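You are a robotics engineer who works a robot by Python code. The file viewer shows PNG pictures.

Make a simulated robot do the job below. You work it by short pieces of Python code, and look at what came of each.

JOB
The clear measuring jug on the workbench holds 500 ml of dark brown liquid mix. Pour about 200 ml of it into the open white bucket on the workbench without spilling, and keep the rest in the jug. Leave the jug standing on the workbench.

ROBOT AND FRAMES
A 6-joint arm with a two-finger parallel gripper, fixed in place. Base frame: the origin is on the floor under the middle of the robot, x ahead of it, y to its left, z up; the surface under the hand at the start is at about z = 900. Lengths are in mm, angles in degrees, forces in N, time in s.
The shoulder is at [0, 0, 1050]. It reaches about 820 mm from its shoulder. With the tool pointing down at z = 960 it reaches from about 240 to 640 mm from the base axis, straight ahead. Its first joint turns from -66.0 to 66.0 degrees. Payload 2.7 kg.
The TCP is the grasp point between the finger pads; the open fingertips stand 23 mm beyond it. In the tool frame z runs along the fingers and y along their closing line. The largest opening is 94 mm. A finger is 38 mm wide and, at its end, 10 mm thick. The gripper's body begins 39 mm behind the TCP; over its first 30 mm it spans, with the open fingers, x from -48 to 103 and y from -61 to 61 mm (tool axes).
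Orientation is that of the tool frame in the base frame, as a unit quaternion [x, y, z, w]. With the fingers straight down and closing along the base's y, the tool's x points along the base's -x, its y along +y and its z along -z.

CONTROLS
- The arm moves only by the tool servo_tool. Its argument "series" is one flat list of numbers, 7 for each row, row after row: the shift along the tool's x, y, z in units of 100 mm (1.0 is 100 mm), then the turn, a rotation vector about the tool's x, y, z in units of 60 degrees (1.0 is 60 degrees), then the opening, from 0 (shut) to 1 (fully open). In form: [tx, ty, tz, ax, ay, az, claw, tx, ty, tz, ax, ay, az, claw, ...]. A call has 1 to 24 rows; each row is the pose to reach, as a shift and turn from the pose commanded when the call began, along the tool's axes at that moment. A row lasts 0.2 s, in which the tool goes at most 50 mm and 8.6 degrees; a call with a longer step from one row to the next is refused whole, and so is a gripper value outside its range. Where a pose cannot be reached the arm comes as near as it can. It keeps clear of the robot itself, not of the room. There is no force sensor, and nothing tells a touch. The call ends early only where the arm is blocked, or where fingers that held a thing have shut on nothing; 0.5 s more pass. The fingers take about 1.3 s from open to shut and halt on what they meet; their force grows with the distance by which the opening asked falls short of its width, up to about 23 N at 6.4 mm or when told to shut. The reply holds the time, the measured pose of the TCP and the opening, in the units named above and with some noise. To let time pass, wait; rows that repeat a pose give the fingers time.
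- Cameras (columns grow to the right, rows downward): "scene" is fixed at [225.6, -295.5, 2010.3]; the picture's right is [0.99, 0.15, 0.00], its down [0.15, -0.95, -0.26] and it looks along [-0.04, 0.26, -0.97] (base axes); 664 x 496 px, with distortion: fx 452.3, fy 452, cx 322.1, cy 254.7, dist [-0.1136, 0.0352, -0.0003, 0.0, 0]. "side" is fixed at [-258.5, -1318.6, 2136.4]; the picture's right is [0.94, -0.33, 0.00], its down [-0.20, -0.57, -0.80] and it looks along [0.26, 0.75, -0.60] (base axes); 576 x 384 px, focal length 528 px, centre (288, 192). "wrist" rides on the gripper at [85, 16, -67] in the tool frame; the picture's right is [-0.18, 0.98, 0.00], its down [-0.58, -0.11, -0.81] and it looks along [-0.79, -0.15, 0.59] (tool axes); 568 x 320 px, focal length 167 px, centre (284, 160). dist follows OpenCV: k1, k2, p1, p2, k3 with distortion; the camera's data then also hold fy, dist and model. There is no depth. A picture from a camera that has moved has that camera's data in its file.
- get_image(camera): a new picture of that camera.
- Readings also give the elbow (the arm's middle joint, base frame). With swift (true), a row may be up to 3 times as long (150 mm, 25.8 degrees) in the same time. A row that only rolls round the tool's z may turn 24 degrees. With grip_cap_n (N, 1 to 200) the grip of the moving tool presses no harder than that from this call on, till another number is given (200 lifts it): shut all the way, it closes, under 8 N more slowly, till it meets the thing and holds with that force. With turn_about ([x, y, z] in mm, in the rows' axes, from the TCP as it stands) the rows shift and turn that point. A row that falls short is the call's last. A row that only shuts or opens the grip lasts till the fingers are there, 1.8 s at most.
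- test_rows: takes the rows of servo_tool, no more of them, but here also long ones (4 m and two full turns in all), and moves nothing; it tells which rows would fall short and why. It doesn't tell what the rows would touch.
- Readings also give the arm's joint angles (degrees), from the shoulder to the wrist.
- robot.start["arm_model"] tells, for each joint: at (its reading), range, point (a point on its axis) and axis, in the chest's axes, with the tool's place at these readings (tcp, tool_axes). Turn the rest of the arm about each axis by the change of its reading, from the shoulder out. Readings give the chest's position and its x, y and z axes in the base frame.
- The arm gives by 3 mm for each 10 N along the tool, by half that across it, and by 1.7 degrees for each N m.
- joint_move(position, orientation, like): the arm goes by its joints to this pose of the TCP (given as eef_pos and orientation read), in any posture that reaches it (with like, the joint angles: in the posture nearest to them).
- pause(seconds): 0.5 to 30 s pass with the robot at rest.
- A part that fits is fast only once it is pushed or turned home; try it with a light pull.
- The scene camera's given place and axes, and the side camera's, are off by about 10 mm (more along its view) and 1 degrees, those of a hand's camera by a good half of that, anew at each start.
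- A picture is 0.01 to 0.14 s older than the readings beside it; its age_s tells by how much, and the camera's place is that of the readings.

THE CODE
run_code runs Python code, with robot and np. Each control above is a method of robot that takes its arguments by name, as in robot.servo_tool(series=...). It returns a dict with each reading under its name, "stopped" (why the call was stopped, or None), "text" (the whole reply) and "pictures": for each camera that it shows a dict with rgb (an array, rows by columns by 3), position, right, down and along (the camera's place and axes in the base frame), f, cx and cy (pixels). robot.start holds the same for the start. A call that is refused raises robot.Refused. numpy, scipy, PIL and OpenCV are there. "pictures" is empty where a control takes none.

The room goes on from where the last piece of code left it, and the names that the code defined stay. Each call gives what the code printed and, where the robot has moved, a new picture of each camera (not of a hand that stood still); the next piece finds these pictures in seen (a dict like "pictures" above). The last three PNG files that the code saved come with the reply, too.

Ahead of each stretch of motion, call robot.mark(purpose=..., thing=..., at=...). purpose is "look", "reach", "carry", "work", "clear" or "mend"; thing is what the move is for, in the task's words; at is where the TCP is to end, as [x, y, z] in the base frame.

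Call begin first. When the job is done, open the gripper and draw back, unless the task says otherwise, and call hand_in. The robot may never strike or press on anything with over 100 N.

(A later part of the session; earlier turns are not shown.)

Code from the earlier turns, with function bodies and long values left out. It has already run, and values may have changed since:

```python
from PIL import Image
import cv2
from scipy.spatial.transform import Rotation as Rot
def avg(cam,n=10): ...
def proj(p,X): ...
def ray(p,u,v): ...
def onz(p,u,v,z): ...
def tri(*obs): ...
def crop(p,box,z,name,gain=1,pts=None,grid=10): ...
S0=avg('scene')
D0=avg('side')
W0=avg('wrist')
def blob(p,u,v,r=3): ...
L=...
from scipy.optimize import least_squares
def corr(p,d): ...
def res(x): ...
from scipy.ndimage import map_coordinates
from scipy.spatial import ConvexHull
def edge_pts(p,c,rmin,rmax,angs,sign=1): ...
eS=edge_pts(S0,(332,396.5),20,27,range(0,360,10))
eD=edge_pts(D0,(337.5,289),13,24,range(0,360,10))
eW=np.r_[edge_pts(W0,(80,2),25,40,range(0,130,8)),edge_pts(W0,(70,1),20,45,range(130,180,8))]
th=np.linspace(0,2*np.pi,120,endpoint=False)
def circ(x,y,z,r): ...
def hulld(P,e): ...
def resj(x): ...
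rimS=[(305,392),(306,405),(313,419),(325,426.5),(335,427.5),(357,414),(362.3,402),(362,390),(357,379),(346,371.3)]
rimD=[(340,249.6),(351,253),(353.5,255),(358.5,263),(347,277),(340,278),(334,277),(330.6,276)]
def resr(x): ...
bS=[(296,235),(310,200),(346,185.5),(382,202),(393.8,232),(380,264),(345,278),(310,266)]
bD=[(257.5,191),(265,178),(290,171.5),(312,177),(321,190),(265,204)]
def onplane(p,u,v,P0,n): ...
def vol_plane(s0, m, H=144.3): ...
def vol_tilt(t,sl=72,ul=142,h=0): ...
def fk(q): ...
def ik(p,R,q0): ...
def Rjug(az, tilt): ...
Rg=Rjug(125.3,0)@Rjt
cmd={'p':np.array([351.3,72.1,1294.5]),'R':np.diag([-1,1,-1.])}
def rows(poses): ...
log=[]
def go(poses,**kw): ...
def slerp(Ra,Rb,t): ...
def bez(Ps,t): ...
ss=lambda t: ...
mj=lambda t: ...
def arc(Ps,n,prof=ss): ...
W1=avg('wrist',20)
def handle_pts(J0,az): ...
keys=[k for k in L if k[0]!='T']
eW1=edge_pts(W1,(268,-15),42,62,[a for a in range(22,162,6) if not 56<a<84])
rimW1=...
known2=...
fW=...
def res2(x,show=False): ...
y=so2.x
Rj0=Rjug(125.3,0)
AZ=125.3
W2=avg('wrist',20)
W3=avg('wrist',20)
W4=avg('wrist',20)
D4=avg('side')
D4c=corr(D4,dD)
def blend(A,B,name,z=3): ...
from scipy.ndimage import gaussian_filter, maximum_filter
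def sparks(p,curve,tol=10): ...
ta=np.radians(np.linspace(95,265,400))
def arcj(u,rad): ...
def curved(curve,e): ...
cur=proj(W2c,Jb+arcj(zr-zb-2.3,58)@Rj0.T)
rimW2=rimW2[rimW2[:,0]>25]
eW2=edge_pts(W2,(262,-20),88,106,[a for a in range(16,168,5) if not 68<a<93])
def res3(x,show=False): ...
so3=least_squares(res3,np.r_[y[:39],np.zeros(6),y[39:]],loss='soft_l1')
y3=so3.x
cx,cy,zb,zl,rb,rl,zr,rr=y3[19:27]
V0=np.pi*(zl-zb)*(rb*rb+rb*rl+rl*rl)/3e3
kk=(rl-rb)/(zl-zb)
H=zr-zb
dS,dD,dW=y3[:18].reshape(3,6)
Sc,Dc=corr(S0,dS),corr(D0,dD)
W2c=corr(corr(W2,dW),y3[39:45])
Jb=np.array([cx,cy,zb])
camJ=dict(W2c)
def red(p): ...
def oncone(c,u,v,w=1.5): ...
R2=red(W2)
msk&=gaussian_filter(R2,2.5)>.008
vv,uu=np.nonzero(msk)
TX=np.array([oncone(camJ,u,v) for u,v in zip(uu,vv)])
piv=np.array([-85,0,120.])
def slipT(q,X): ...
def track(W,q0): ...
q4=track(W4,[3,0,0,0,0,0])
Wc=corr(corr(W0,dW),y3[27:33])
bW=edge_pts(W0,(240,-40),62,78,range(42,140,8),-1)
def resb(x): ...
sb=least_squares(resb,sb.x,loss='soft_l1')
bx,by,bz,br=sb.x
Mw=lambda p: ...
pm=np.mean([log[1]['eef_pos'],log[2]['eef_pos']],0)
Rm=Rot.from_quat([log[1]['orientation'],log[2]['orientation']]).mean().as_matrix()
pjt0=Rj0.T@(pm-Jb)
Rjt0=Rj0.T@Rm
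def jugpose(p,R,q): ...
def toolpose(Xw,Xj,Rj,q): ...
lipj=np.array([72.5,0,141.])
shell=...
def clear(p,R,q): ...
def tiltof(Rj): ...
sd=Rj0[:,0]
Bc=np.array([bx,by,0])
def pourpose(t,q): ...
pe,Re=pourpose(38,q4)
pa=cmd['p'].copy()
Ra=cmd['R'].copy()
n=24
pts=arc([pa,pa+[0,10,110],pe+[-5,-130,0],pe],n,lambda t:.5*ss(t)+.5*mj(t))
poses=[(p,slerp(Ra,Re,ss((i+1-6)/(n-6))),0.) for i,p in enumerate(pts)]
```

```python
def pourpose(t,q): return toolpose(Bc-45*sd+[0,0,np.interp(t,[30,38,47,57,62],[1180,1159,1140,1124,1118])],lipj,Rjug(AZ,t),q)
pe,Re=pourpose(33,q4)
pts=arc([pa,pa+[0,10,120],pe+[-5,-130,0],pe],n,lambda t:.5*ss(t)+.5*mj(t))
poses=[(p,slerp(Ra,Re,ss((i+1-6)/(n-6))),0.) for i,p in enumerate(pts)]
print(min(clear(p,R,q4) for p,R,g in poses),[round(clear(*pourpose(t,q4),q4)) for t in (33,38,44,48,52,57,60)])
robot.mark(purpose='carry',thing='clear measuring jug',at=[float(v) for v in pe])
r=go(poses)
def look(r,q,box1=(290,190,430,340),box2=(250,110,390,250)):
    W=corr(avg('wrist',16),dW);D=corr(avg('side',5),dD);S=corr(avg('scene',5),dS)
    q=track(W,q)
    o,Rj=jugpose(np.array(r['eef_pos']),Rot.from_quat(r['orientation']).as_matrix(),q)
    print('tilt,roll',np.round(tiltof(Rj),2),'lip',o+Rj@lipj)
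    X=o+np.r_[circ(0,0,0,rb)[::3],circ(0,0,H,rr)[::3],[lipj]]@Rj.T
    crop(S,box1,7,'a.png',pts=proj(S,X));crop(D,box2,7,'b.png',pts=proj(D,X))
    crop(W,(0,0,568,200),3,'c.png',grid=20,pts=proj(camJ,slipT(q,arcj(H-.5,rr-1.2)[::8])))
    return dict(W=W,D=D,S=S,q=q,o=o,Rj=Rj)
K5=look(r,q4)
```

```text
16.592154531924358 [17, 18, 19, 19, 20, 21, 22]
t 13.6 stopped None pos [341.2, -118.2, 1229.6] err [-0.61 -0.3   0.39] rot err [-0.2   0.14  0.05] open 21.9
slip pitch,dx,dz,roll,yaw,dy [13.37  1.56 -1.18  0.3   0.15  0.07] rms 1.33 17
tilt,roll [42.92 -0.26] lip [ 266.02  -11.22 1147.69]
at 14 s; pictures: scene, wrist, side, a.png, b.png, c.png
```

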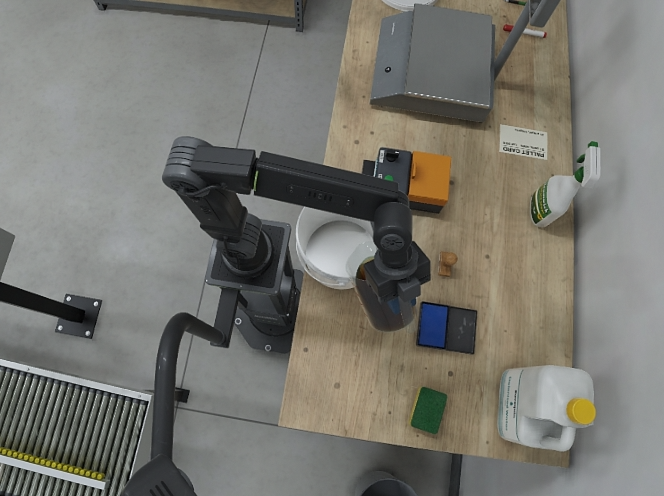

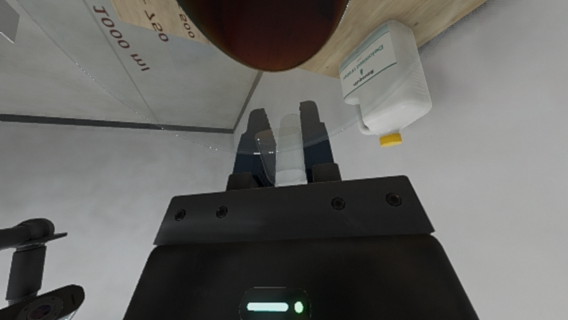

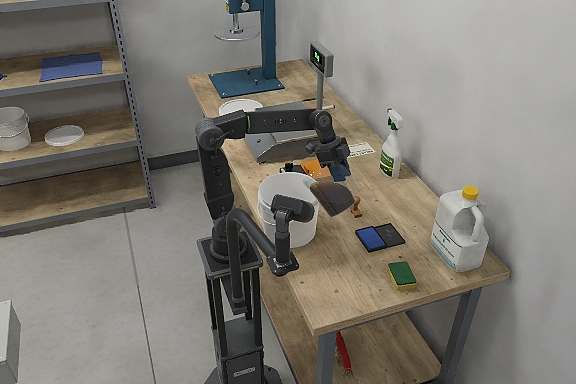

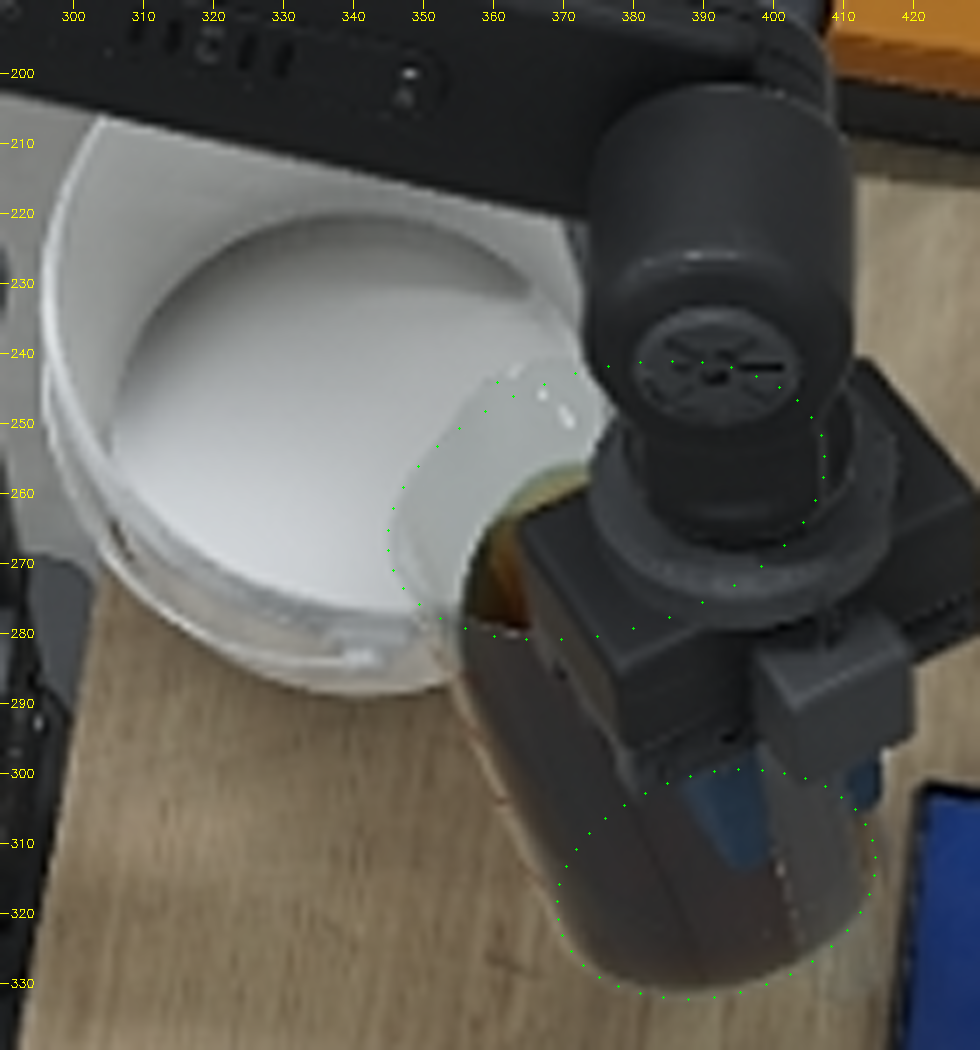

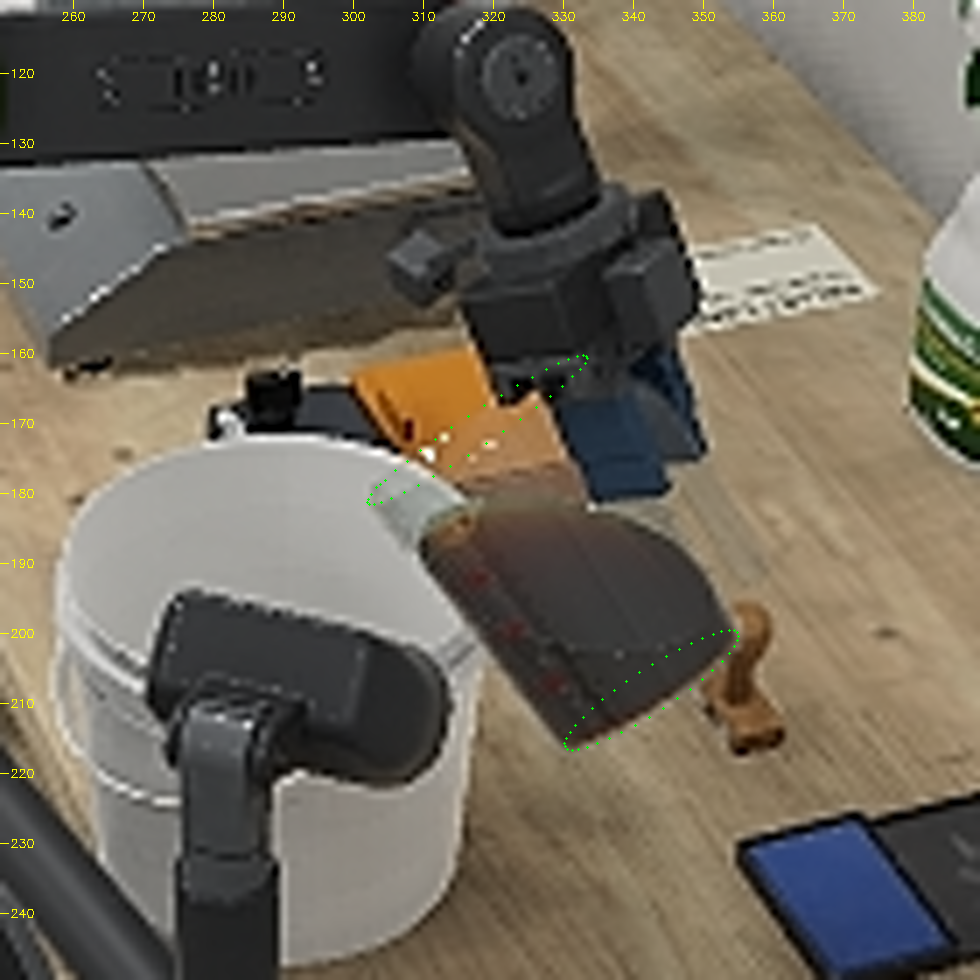

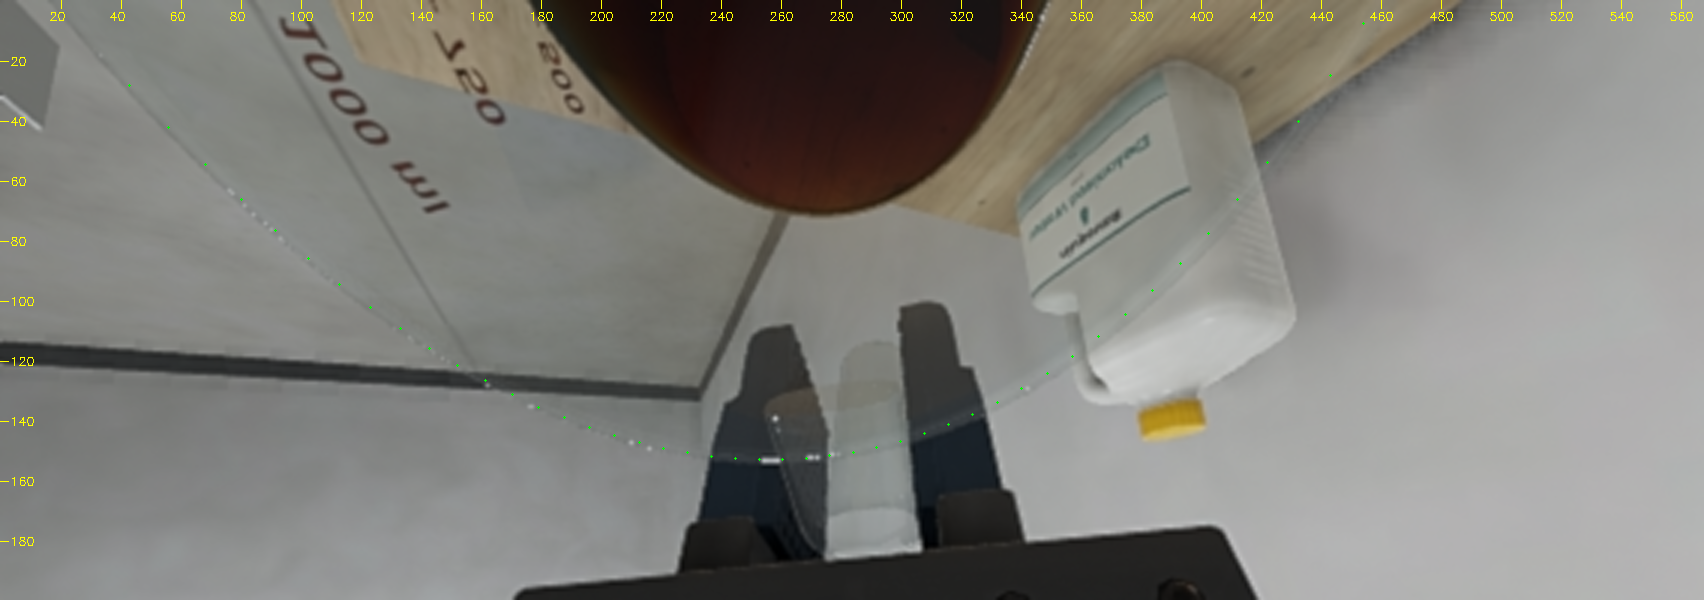

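```python
def ink(p):
    g=p['f64'][...,1].astype(np.float32);bg=cv2.morphologyEx(g,cv2.MORPH_CLOSE,cv2.getStructuringElement(cv2.MORPH_ELLIPSE,(9,9)))
    return np.clip(1-g/bg-.08,0,1)
I2=ink(W2)
patches=[]
for c,rad in [((62.8,35),12),((77.5,48),11),((90.3,59.3),10),((114,78),15),((134,31.7),10),((124,20),9),((165.7,15),7)]:
    v_,u_=np.mgrid[0:320,0:568];m=np.hypot(u_-c[0],v_-c[1])<rad;v_,u_=np.nonzero(m)
    patches.append((np.array([oncone(camJ,a,b) for a,b in zip(u_,v_)]),gaussian_filter(I2,1.2)[v_,u_],oncone(camJ,*c)))
def glyphs(W,q):
    B=gaussian_filter(ink(W),1.0);out=[]
    for X,A,Xc in patches:
        uv=proj(camJ,slipT(q,X));An=(A-A.mean())/A.std()
        def f(d):
            b=map_coordinates(B,[uv[:,1]+d[1],uv[:,0]+d[0]],order=1,mode='nearest').astype(float);return (b-b.mean())/(b.std()+1e-9)-An
        d0=min([(a,b) for a in range(-4,5) for b in range(-4,5)],key=lambda d:(f(d)**2).sum())
        d1=min([(d0[0]+a,d0[1]+b) for a in np.arange(-.8,.9,.1) for b in np.arange(-.8,.9,.1)],key=lambda d:(f(d)**2).sum())
        if (f(d1)**2).mean()<.6: out.append((Xc,proj(camJ,slipT(q,Xc[None]))[0]+d1))
    return np.array([o[0] for o in out]),np.array([o[1] for o in out])
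def liquid(nj,d):  # points of cone with nj.X<=d (jug frame)
    c=nj[0]*np.cos(th)+nj[1]*np.sin(th);u=(d-rb*c)/(nj[2]+kk*c);ok=u>0;u=np.clip(u,0,H)
    top=np.c_[(rb+kk*u)*np.cos(th),(rb+kk*u)*np.sin(th),u]
    return np.r_[top[ok],circ(0,0,0,rb)[ok]]
def volume(nj,d):
    u=np.linspace(0,H,1500);r=rb+kk*u;e=np.clip((nj[2]*u-d)/max(np.hypot(nj[0],nj[1]),1e-3)/r,-1,1)
    return np.trapezoid(r*r*(np.arccos(e)-e*np.sqrt(1-e*e)),u)/1e3
from scipy.optimize import brentq
def snap(p,P,keep,rng=3,step=3,minc=12):
    h=P[ConvexHull(P).vertices];h=np.r_[h,h[:1]];dd=np.r_[0,np.cumsum(np.linalg.norm(np.diff(h,axis=0),axis=1))]
    g=p['f64'].mean(2);out=[];at=lambda t:np.array([np.interp(t%dd[-1],dd,h[:,0]),np.interp(t%dd[-1],dd,h[:,1])])
    for t in np.arange(0,dd[-1],step):
        c=at(t)
        if not(3<c[0]<g.shape[1]-4 and 3<c[1]<g.shape[0]-4 and keep(*c)):continue
        tg=at(t+1.5)-at(t-1.5);nn=np.array([tg[1],-tg[0]])/np.linalg.norm(tg)
        s_=np.arange(-rng-1,rng+1,.1);pr=map_coordinates(g,[c[1]+s_*nn[1],c[0]+s_*nn[0]],order=1);df=pr[16:]-pr[:-16];i=df.argmax()
        if df[i]>minc and 0<i<len(df)-1: out.append(c+s_[i+8]*nn)
    return np.array(out).reshape(-1,2)
def fitall(K,r,V,keepS,keepD,keepW=lambda u,v:True,box1=(290,190,430,340),box2=(270,130,380,240)):
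    p=np.array(r['eef_pos']);R=Rot.from_quat(r['orientation']).as_matrix();q=K['q'].copy()
    GX,GU=glyphs(K['W'],q)
    e=sparks(K['W'],proj(camJ,slipT(q,arcj(H-.5,rr-1.2))),3);e=e[e[:,0]>25]
    o,Rj=jugpose(p,R,q);d=brentq(lambda d:volume(Rj[2],d)-V,-50,120);z=np.r_[q,d,np.zeros(4)]
    def outl(z):
        o,Rj=jugpose(p,R,z[:6]);X=liquid(Rj[2],z[6]);Xw=o+X@Rj.T;Xc=slipT(z[:6],X);Xc=Xc[(Xc-camJ['position'])@camJ['along']>15]
        return proj(K['S'],Xw)+z[7:9],proj(K['D'],Xw)+z[9:11],proj(camJ,Xc)
    for it in range(2):
        PS,PD,PW=outl(z);E=[snap(K['S'],PS,keepS),snap(K['D'],PD,keepD),snap(K['W'],PW,keepW,6 if it==0 else 3,6)]
        def f(z):
            A=[((proj(camJ,slipT(z[:6],GX))-GU)/.3).ravel(),curved(proj(camJ,slipT(z[:6],arcj(H-.5,rr-1.2))),e)/1.2 if len(e) else np.zeros(0)]
            A+=[hulld(P_,E_)/w for P_,E_,w in zip(outl(z),E,(.7,.7,1.))]
            return A+[z[1:3]/3,z[3:6]/.5,z[7:11]/.6]
        z=least_squares(lambda z:np.concatenate(f(z)),z,loss='soft_l1').x
    print('n',[len(a) for a in f(z)[:5]],'rms',[round(float(np.sqrt((a**2).mean())),2) if len(a) else 0 for a in f(z)[:5]])
    o,Rj=jugpose(p,R,z[:6]);K.update(q=z[:6],o=o,Rj=Rj,d=z[6],V=volume(Rj[2],z[6]))
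    tip=Rj.T@(p+R@[19,11,23]-o)
    print('q',z[:6],'img off',z[7:],'tilt',np.round(tiltof(Rj),2),'V',round(K['V'],1),'level over lip',round(z[6]-Rj[2]@lipj,1),'lip',o+Rj@lipj,'tip gap',round(np.hypot(*tip[:2])-(rb+1.8+kk*tip[2]),1))
    PS,PD,PW=outl(z)
    crop(K['S'],box1,7,'a.png',pts=PS[::2]);crop(K['D'],box2,9,'b.png',pts=PD[::2]);crop(K['W'],(80,0,400,160),5,'c.png',grid=20,pts=np.r_[PW,GU])
fitall(K5,r,500,lambda u,v:(u<376 and not 272<v<283) or v>318,lambda u,v:u>338 or v>187)
```

```text
n [14, 17, 38, 31, 38] rms [0.41, 0.57, 1.08, 0.33, 0.26]
q [13.28  1.33 -1.2   0.34 -0.04  0.1 ] img off [ 0.57 -1.11 -0.5  -0.48] tilt [42.82 -0.35] V 497.1 level over lip -8.0 lip [ 266.47  -10.98 1148.02] tip gap -0.8
at 14 s; pictures: a.png, b.png, c.png
```

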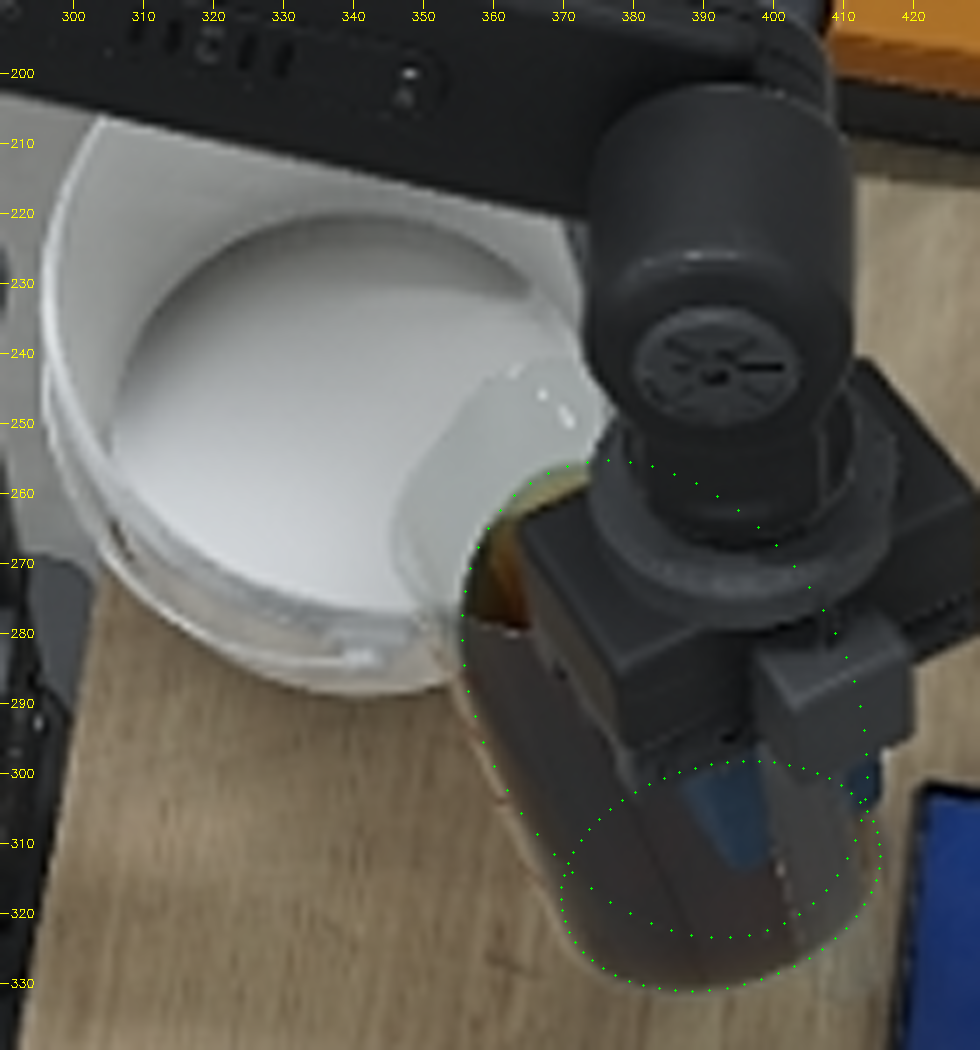

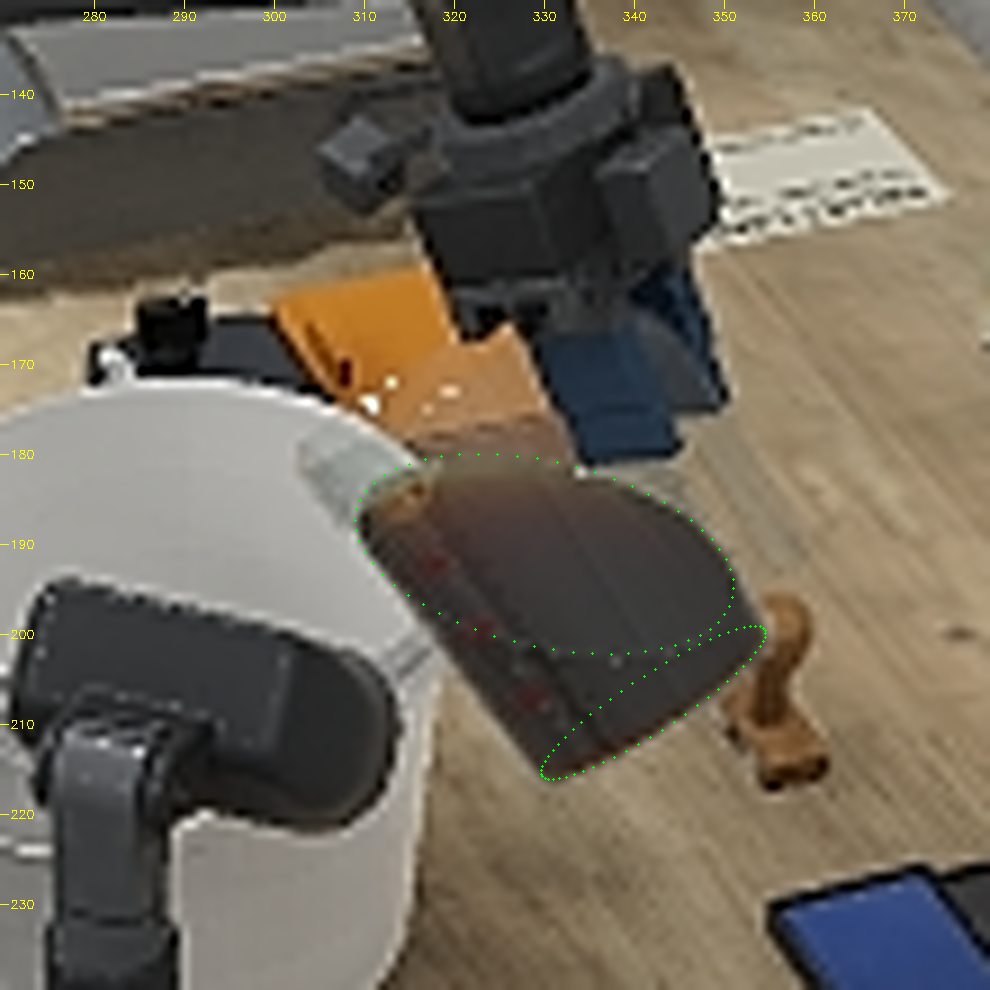

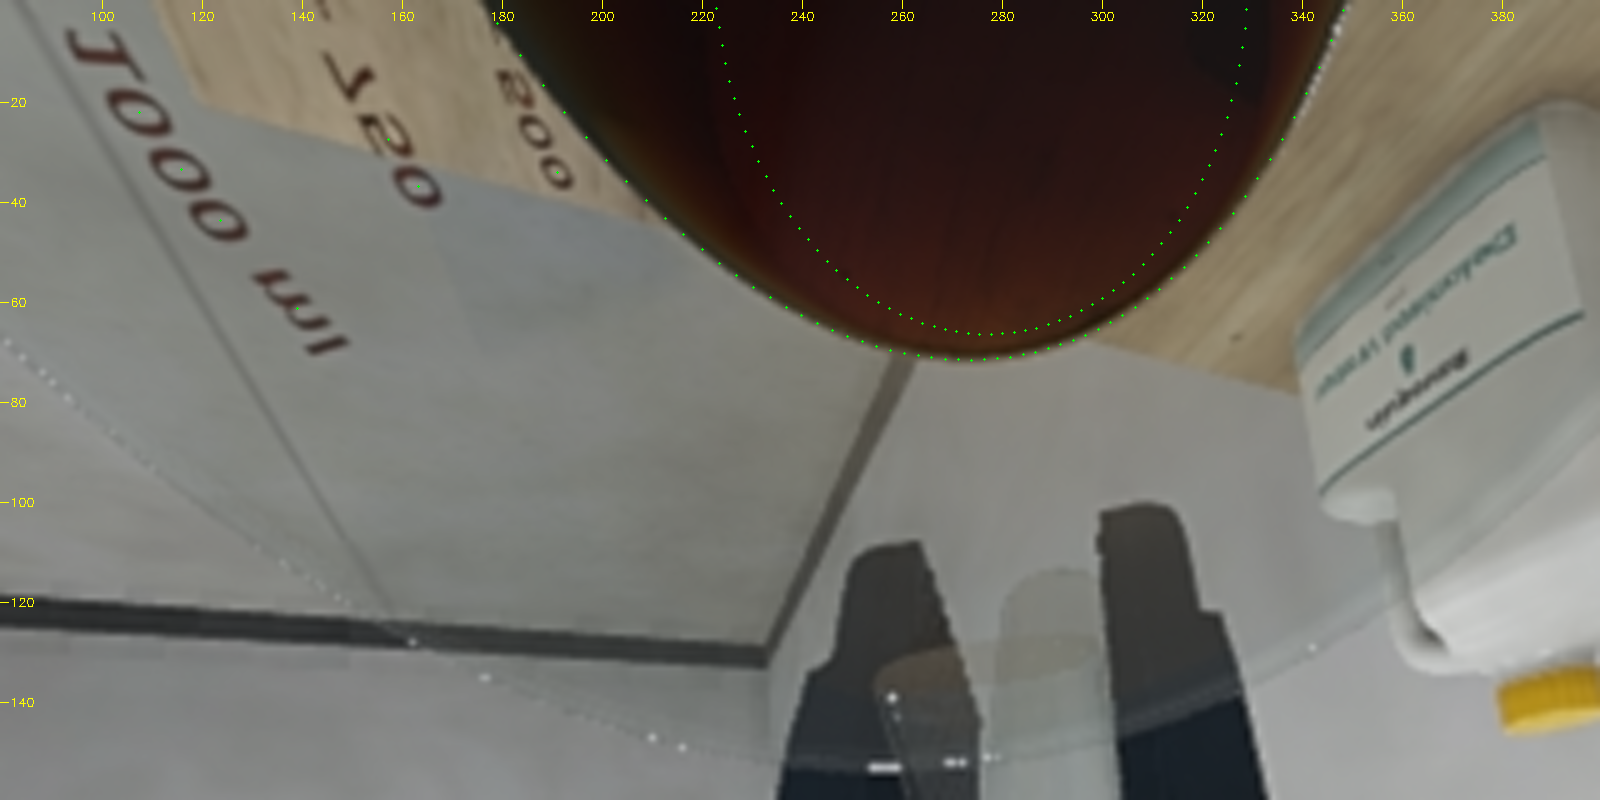

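```python
q5=K5['q'].copy()
o,Rj=jugpose(cmd['p'],cmd['R'],q5);t0=tiltof(Rj)[0];print(t0)
pA,RA=pourpose(t0,q5);dp=cmd['p']-pA;dR=RA.T@cmd['R'];n=20;poses=[]
for i in range(1,n+1):
    x_=i/n;t=t0+(54-t0)*(1-(1-x_)**3*(1+3*x_))*.6+(54-t0)*.4*x_
    p,R=pourpose(t,q5);w=1-ss(i/7)
    poses.append((p+dp*w,R@slerp(np.eye(3),dR,w),0.))
print([round(tiltof(jugpose(p,R,q5)[1])[0],1) for p,R,g in poses],min(clear(p,R,q5) for p,R,g in poses))
print(robot.test_rows(series=rows(poses+[(*pourpose(60,q5),0.)]))['text'])
robot.mark(purpose='work',thing='pour about 200 ml from the jug into the white bucket',at=[float(v) for v in pourpose(57,q5)[0]])
r=go(poses)
K6=look(r,q5)
```

```text
42.95701941101696
[np.float64(43.3), np.float64(43.7), np.float64(44.3), np.float64(45.0), np.float64(45.8), np.float64(46.6), np.float64(47.4), np.float64(48.2), np.float64(49.0), np.float64(49.7), np.float64(50.4), np.float64(51.0), np.float64(51.6), np.float64(52.1), np.float64(52.6), np.float64(52.9), np.float64(53.3), np.float64(53.5), np.float64(53.8), np.float64(54.0)] 19.214469956810937
every row is in reach
t 18.0 stopped None pos [323.0, -91.8, 1235.6] err [-0.45 -0.17  1.42] rot err [0.22 0.07 0.03] open 21.9
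slip pitch,dx,dz,roll,yaw,dy [13.4   1.61 -1.24  0.37  0.14  0.03] rms 1.5 12
tilt,roll [54.05  0.31] lip [ 257.15   -0.61 1129.92]
at 32 s; pictures: scene, wrist, side, a.png, b.png, c.png
```

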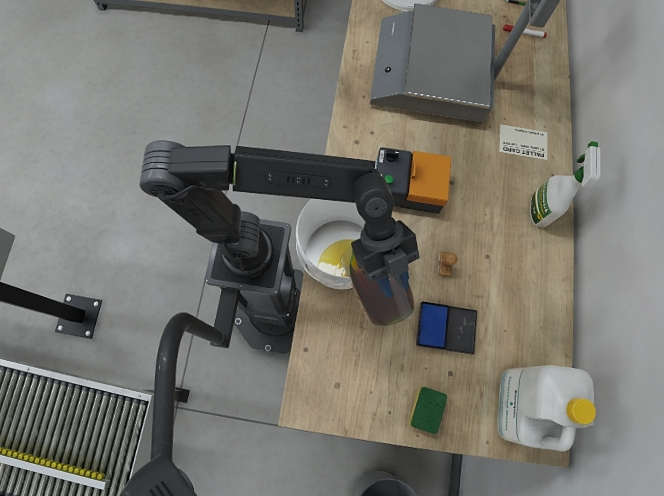

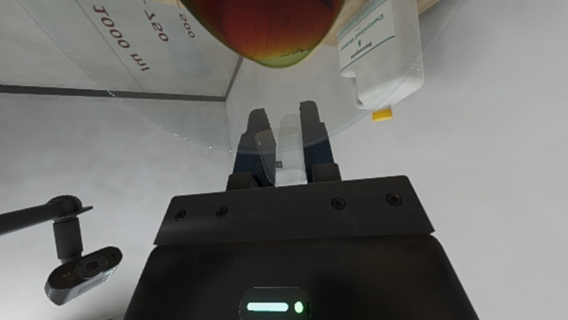

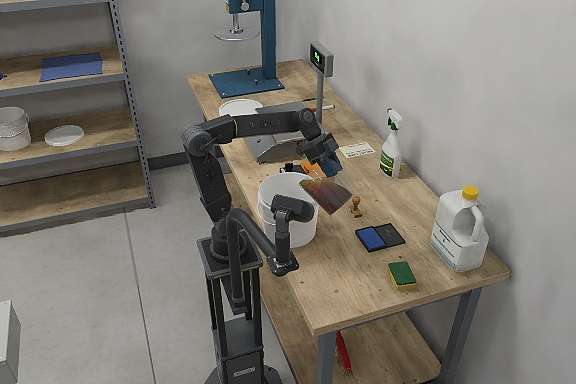

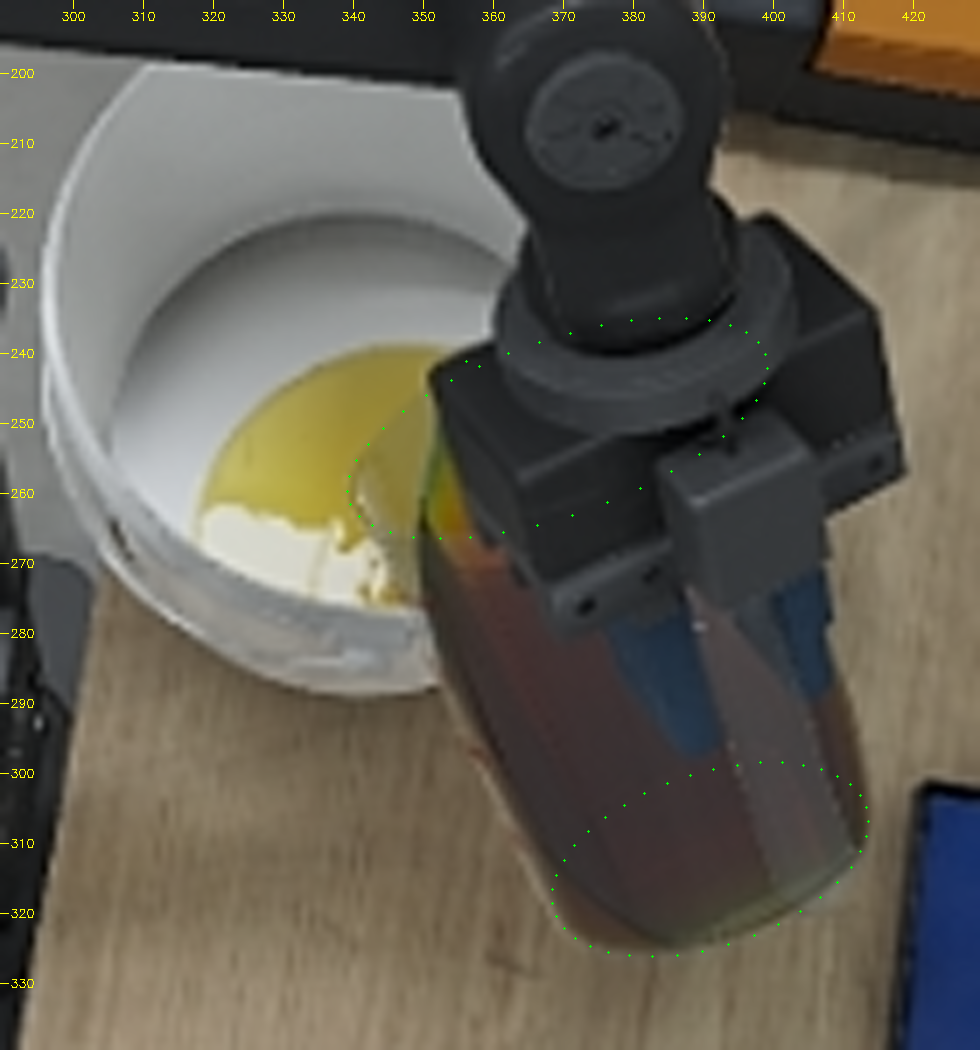

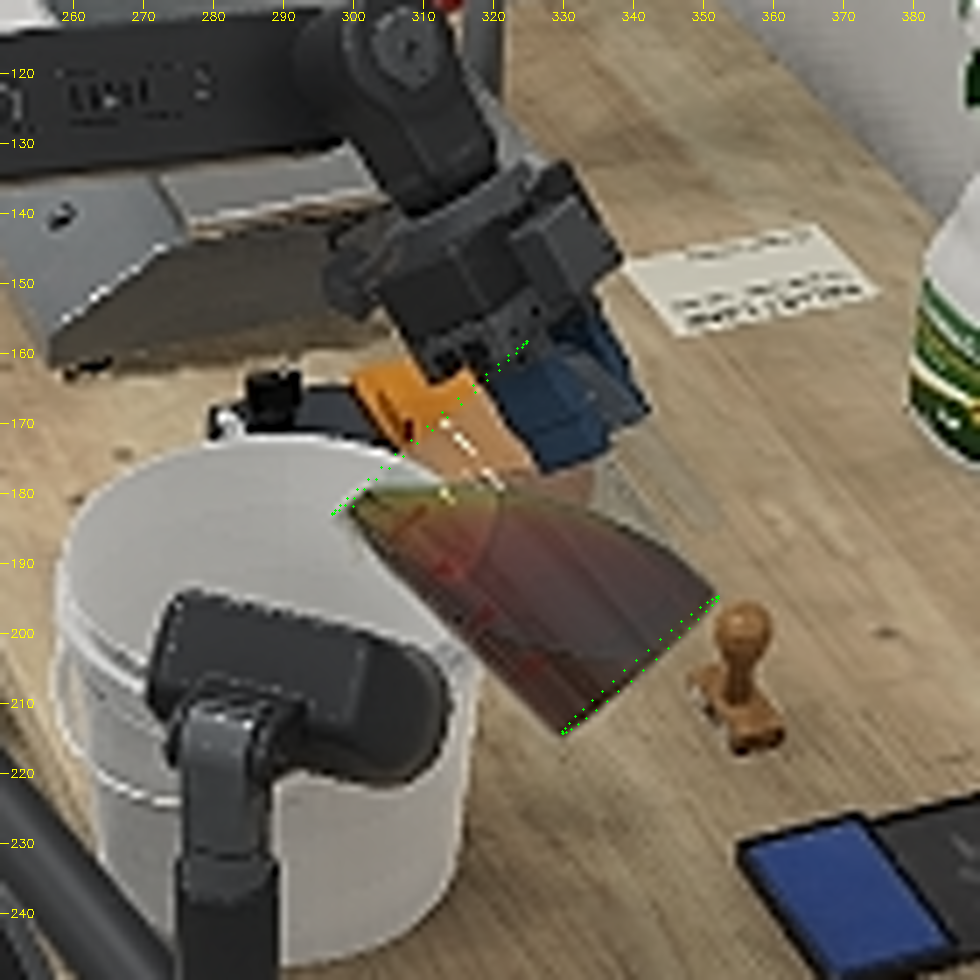

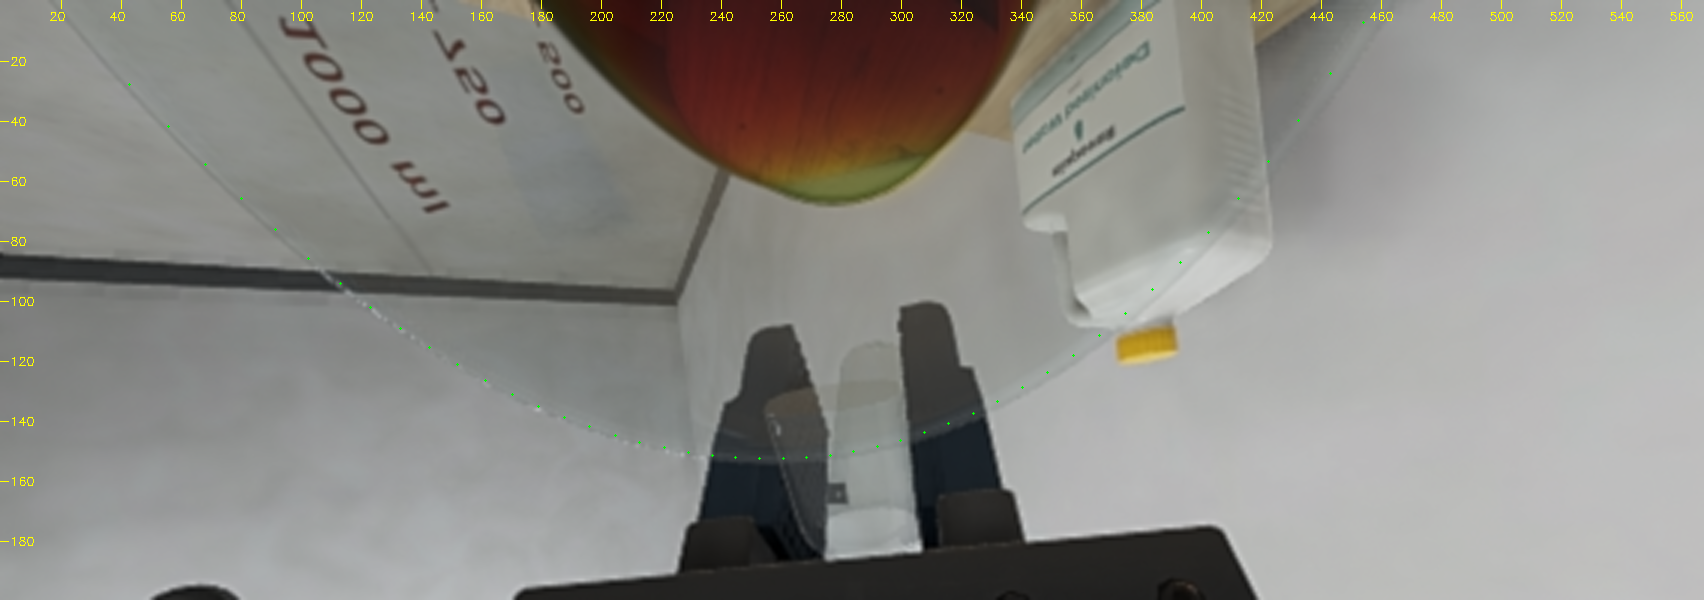

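```python
def fromseen(P,q):
    K={'q':q.copy()}
    for k,n_,d in(('W','wrist',dW),('D','side',dD),('S','scene',dS)):
        p=dict(P[n_]);p['f64']=p['rgb'].astype(float);K[k]=corr(p,d)
    return K
K6b=fromseen(seen,q5)
kS=lambda u,v:(u<376 and v>284) or v>300
kD=lambda u,v:u>333 or v>184 or 303<u<312
fitall(K6,r,420,kS,kD)
fitall(K6b,r,420,kS,kD)
```

```text
n [14, 12, 35, 36, 30] rms [0.42, 0.25, 0.7, 0.42, 0.37]
q [13.31  1.2  -0.97  0.38 -0.26  0.15] img off [ 0.37 -0.28 -0.2   0.64] tilt [53.96  0.03] V 479.1 level over lip 10.2 lip [ 257.95   -0.01 1130.56] tip gap -1.0
n [14, 12, 34, 36, 30] rms [0.37, 0.35, 0.88, 0.44, 0.86]
q [13.31  1.33 -1.    0.28 -0.16  0.14] img off [ 0.47 -0.08 -0.23  0.53] tilt [53.97  0.03] V 464.6 level over lip 9.1 lip [ 257.69   -0.1  1130.44] tip gap -0.9
at 32 s; pictures: a.png, b.png, c.png
```

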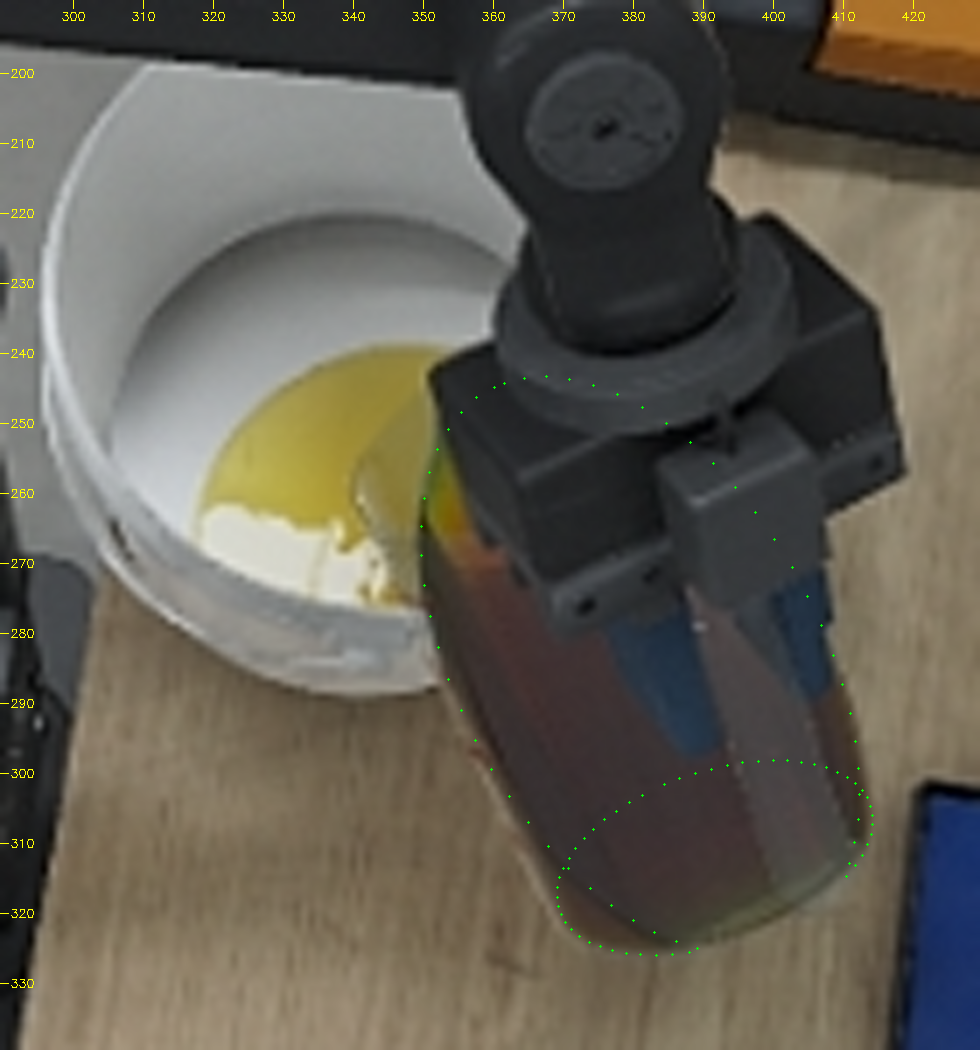

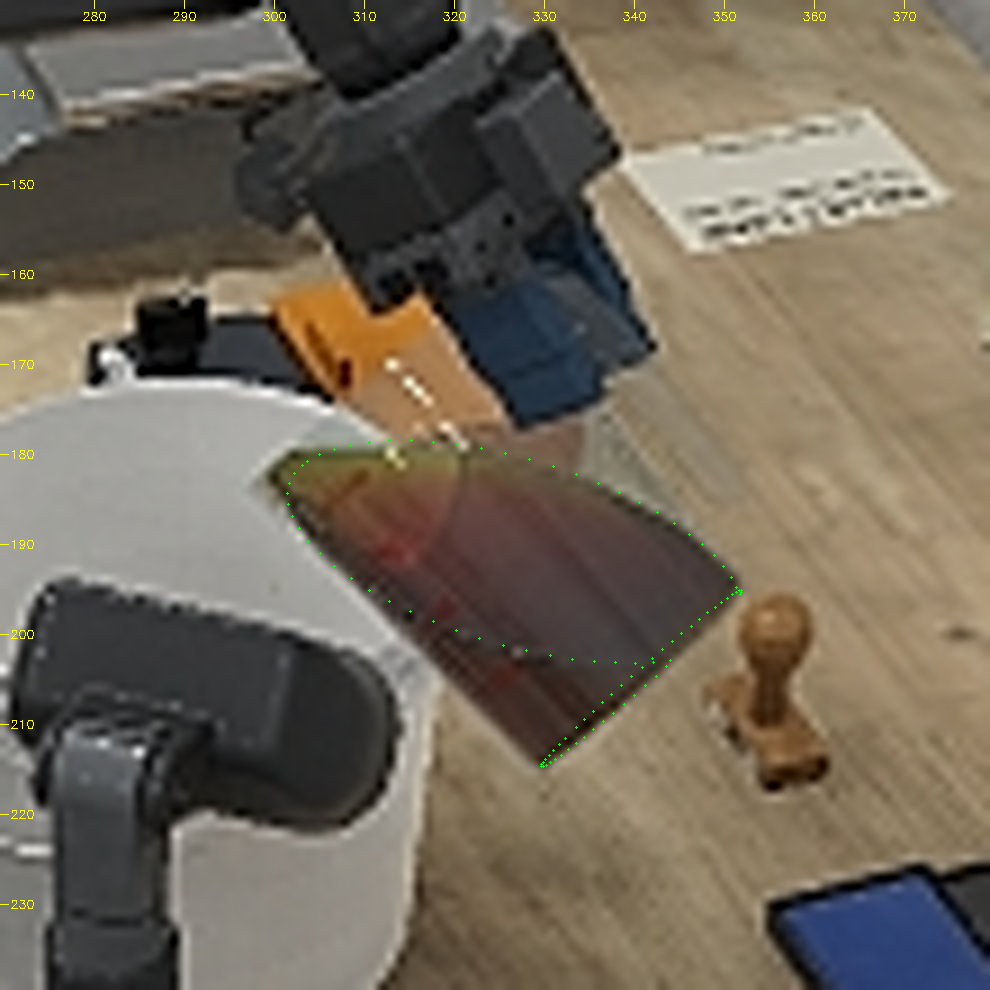

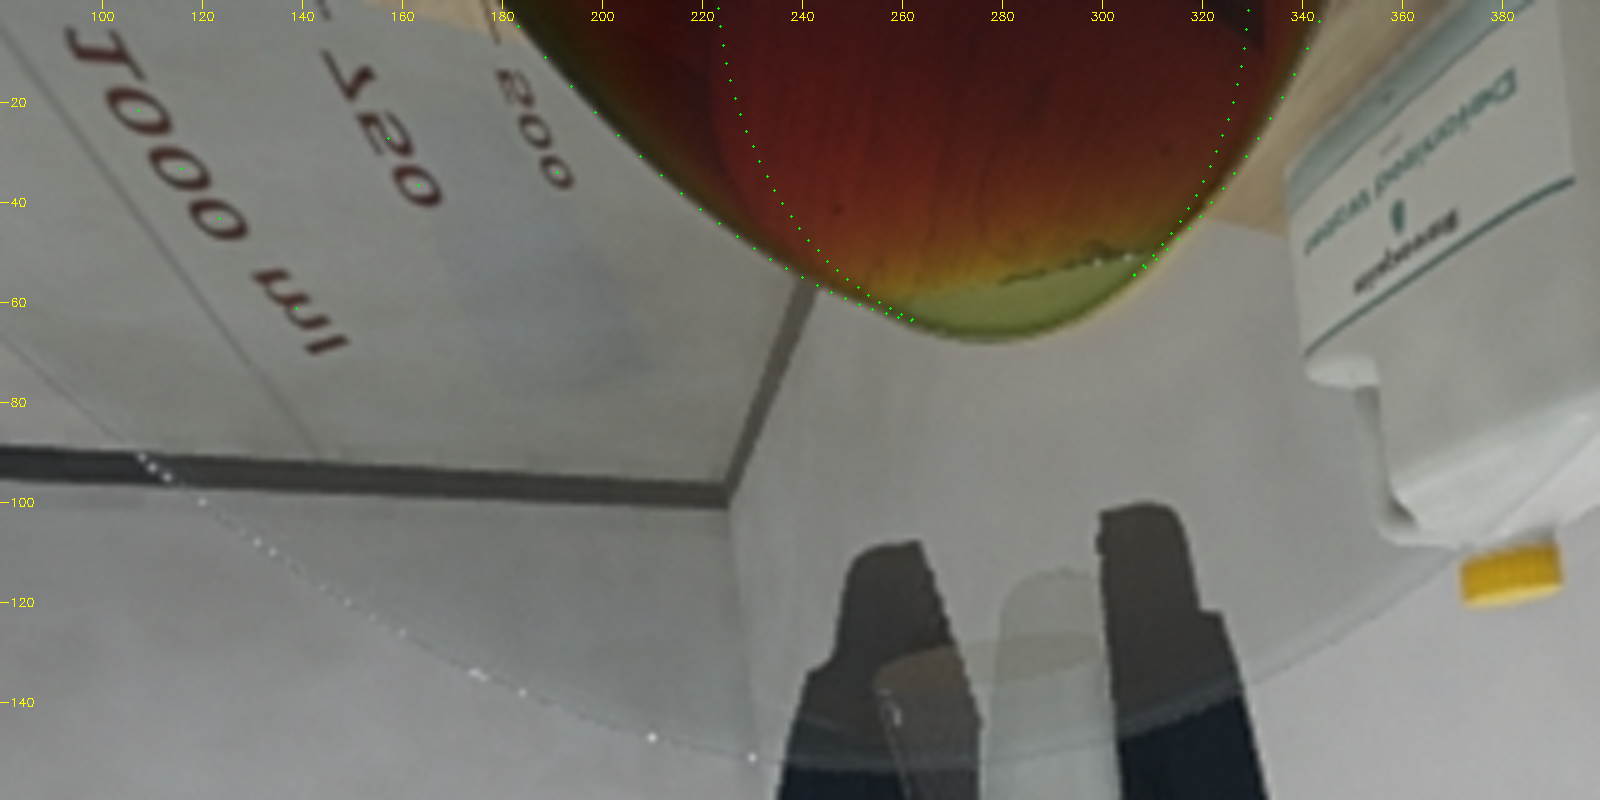

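```python
import time
qf=(K5['q']+K6['q']+K6b['q'])/3
phL=np.radians(np.arange(50,170,1.5));phR=-phL
def quickV(rgb,R):
    nj=jugpose(np.zeros(3),R,qf)[1][2];B=rgb[...,2].astype(float)
    lo=brentq(lambda d:volume(nj,d)-200,-60,120,xtol=.1);ds=lo+np.arange(0,45,.1);out=[]
    for ph in(phL,phR):
        c=nj[0]*np.cos(ph)+nj[1]*np.sin(ph);u=(ds[:,None]-rb*c)/(nj[2]+kk*c);rad=rb+kk*u
        uv=proj(camJ,slipT(qf,np.stack([rad*np.cos(ph),rad*np.sin(ph),u],-1).reshape(-1,3)))
        b=map_coordinates(B,[uv[:,1],uv[:,0]],order=1,mode='nearest').reshape(u.shape);ok=(uv[:,1].reshape(u.shape)>1)&(u>3)
        k=20;m=ok[k:]&ok[:-k];sc=((b[k:]-b[:-k])*m).sum(1)/(m.sum(1)+2);w=np.clip(sc-.6*sc.max(),0,None)
        out.append(volume(nj,(w*ds[k//2:-k//2]).sum()/max(w.sum(),1e-9)))
    return np.array(out)
Rq=lambda r:Rot.from_quat(r['orientation']).as_matrix()
t_=time.time()
print(quickV(K5['W']['rgb'],Rq(log[4])),quickV(K6['W']['rgb'],Rq(log[5])),quickV(K6b['W']['rgb'],Rq(log[5])),time.time()-t_)
for t in (58,59,60,61,62,63):
    nj=Rjug(AZ,t)[2];print(t,[round(volume(nj,nj@lipj+h)) for h in(0,6,8,9,10,12)])
print('pool centre',onz(Sc,347,268,903))
a=np.abs(K6b['D']['f64']-D0['f64']).mean(2)[170:300,270:400];b=np.abs(K6b['S']['f64']-S0['f64']).mean(2)[270:400,290:420]
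Image.fromarray(cv2.resize(np.clip(np.c_[a,b]*8,0,255).astype(np.uint8),None,fx=5,fy=5)).save('a.png')
```

```text
[500.72 487.56] [478.42 479.66] [461.29 460.57] 0.04142117500305176
58 [255, 326, 352, 365, 379, 407]
59 [234, 304, 329, 342, 356, 383]
60 [214, 282, 307, 320, 333, 360]
61 [195, 261, 285, 298, 310, 337]
62 [177, 240, 264, 276, 289, 314]
63 [159, 220, 243, 255, 267, 293]
pool centre [253.13  -0.44 903.  ]
at 32 s; pictures: a.png
```

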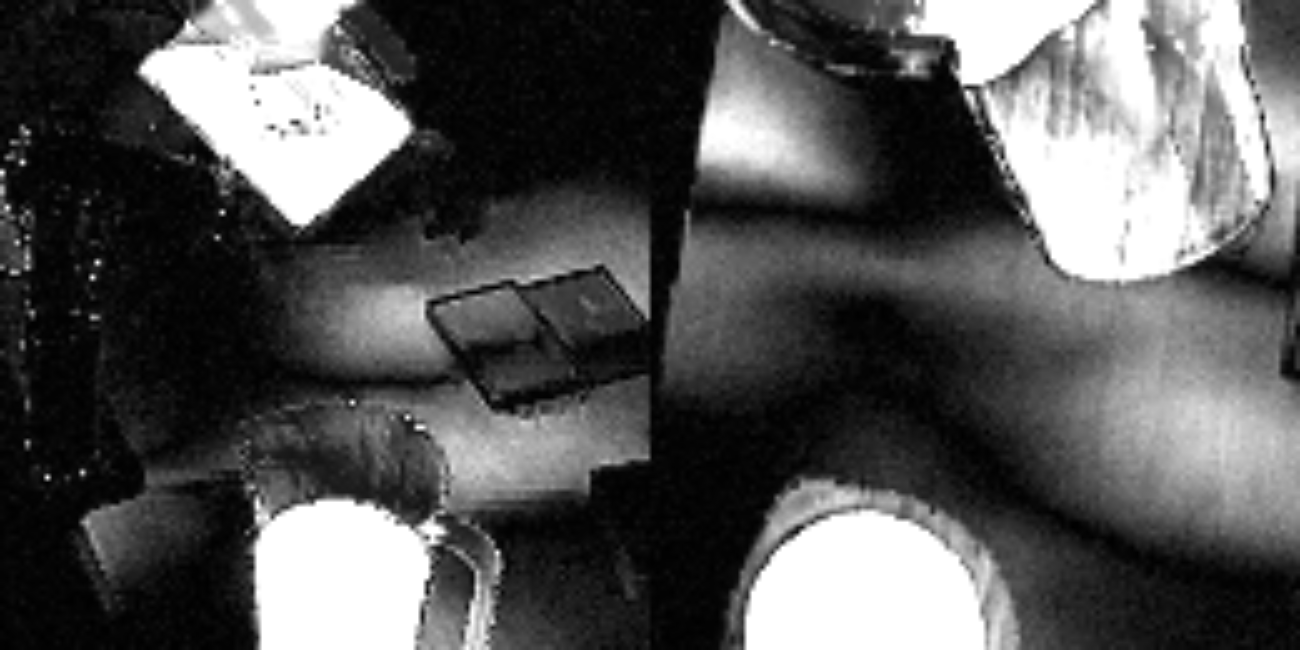

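```python
def tilt_rows(ta_,tb_,n): return [(*pourpose(ta_+(tb_-ta_)*ss(i/n),q5),0.) for i in range(1,n+1)]
tc=62.
robot.mark(purpose='work',thing='pour about 200 ml from the jug into the white bucket',at=[float(v) for v in pourpose(tc,q5)[0]])
r=go(tilt_rows(54,tc,11));Vs=[];ims=[]
for it in range(45):
    im=robot.get_image(camera='wrist')['pictures']['wrist']['rgb'];ims.append(im)
    v=quickV(im,Rq(r));Vs.append(v[0]);dv=(Vs[-3]-Vs[-1])/2 if len(Vs)>2 else 0
    print(it,v,round(dv,1))
    if v[0]-1.3*dv<=300: break
    if len(Vs)>5 and v[0]>318 and Vs[-5]-Vs[-1]<5 and tc<65:
        r=go(tilt_rows(tc,tc+1.2,3));tc+=1.2;Vs=[]
robot.mark(purpose='work',thing='stop the pour, keep the rest in the jug',at=[float(v) for v in pourpose(42,q5)[0]])
r=go(tilt_rows(tc,42,8))
Image.fromarray(cv2.resize(np.concatenate([ims[i][:100,100:400] for i in(0,len(ims)//2,-1)]),None,fx=3,fy=3,interpolation=cv2.INTER_CUBIC)).save('a.png')
```

```text
t 35.0 stopped None pos [315.0, -79.4, 1237.7] err [ 0.66 -0.63 -0.29] rot err [0.28 0.26 0.27] open 21.9
0 [376.43 388.48] 0
1 [372.08 381.58] 0
2 [372.21 381.38] 2.1
3 [372.34 381.61] -0.1
4 [372.22 381.49] -0.0
5 [372.07 381.67] 0.1
t 36.3 stopped None pos [312.2, -78.1, 1239.8] err [-0.68 -1.4  -0.19] rot err [-0.01  0.25  0.02] open 21.9
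6 [332.29 358.31] 0
7 [320.81 350.4 ] 0
8 [311.17 351.56] 10.6
t 40.3 stopped None pos [334.9, -107.7, 1231.1] err [ 0.21 -0.2   0.84] rot err [-0.09 -0.13 -0.32] open 21.9
at 41 s; pictures: scene, wrist, side, a.png
```

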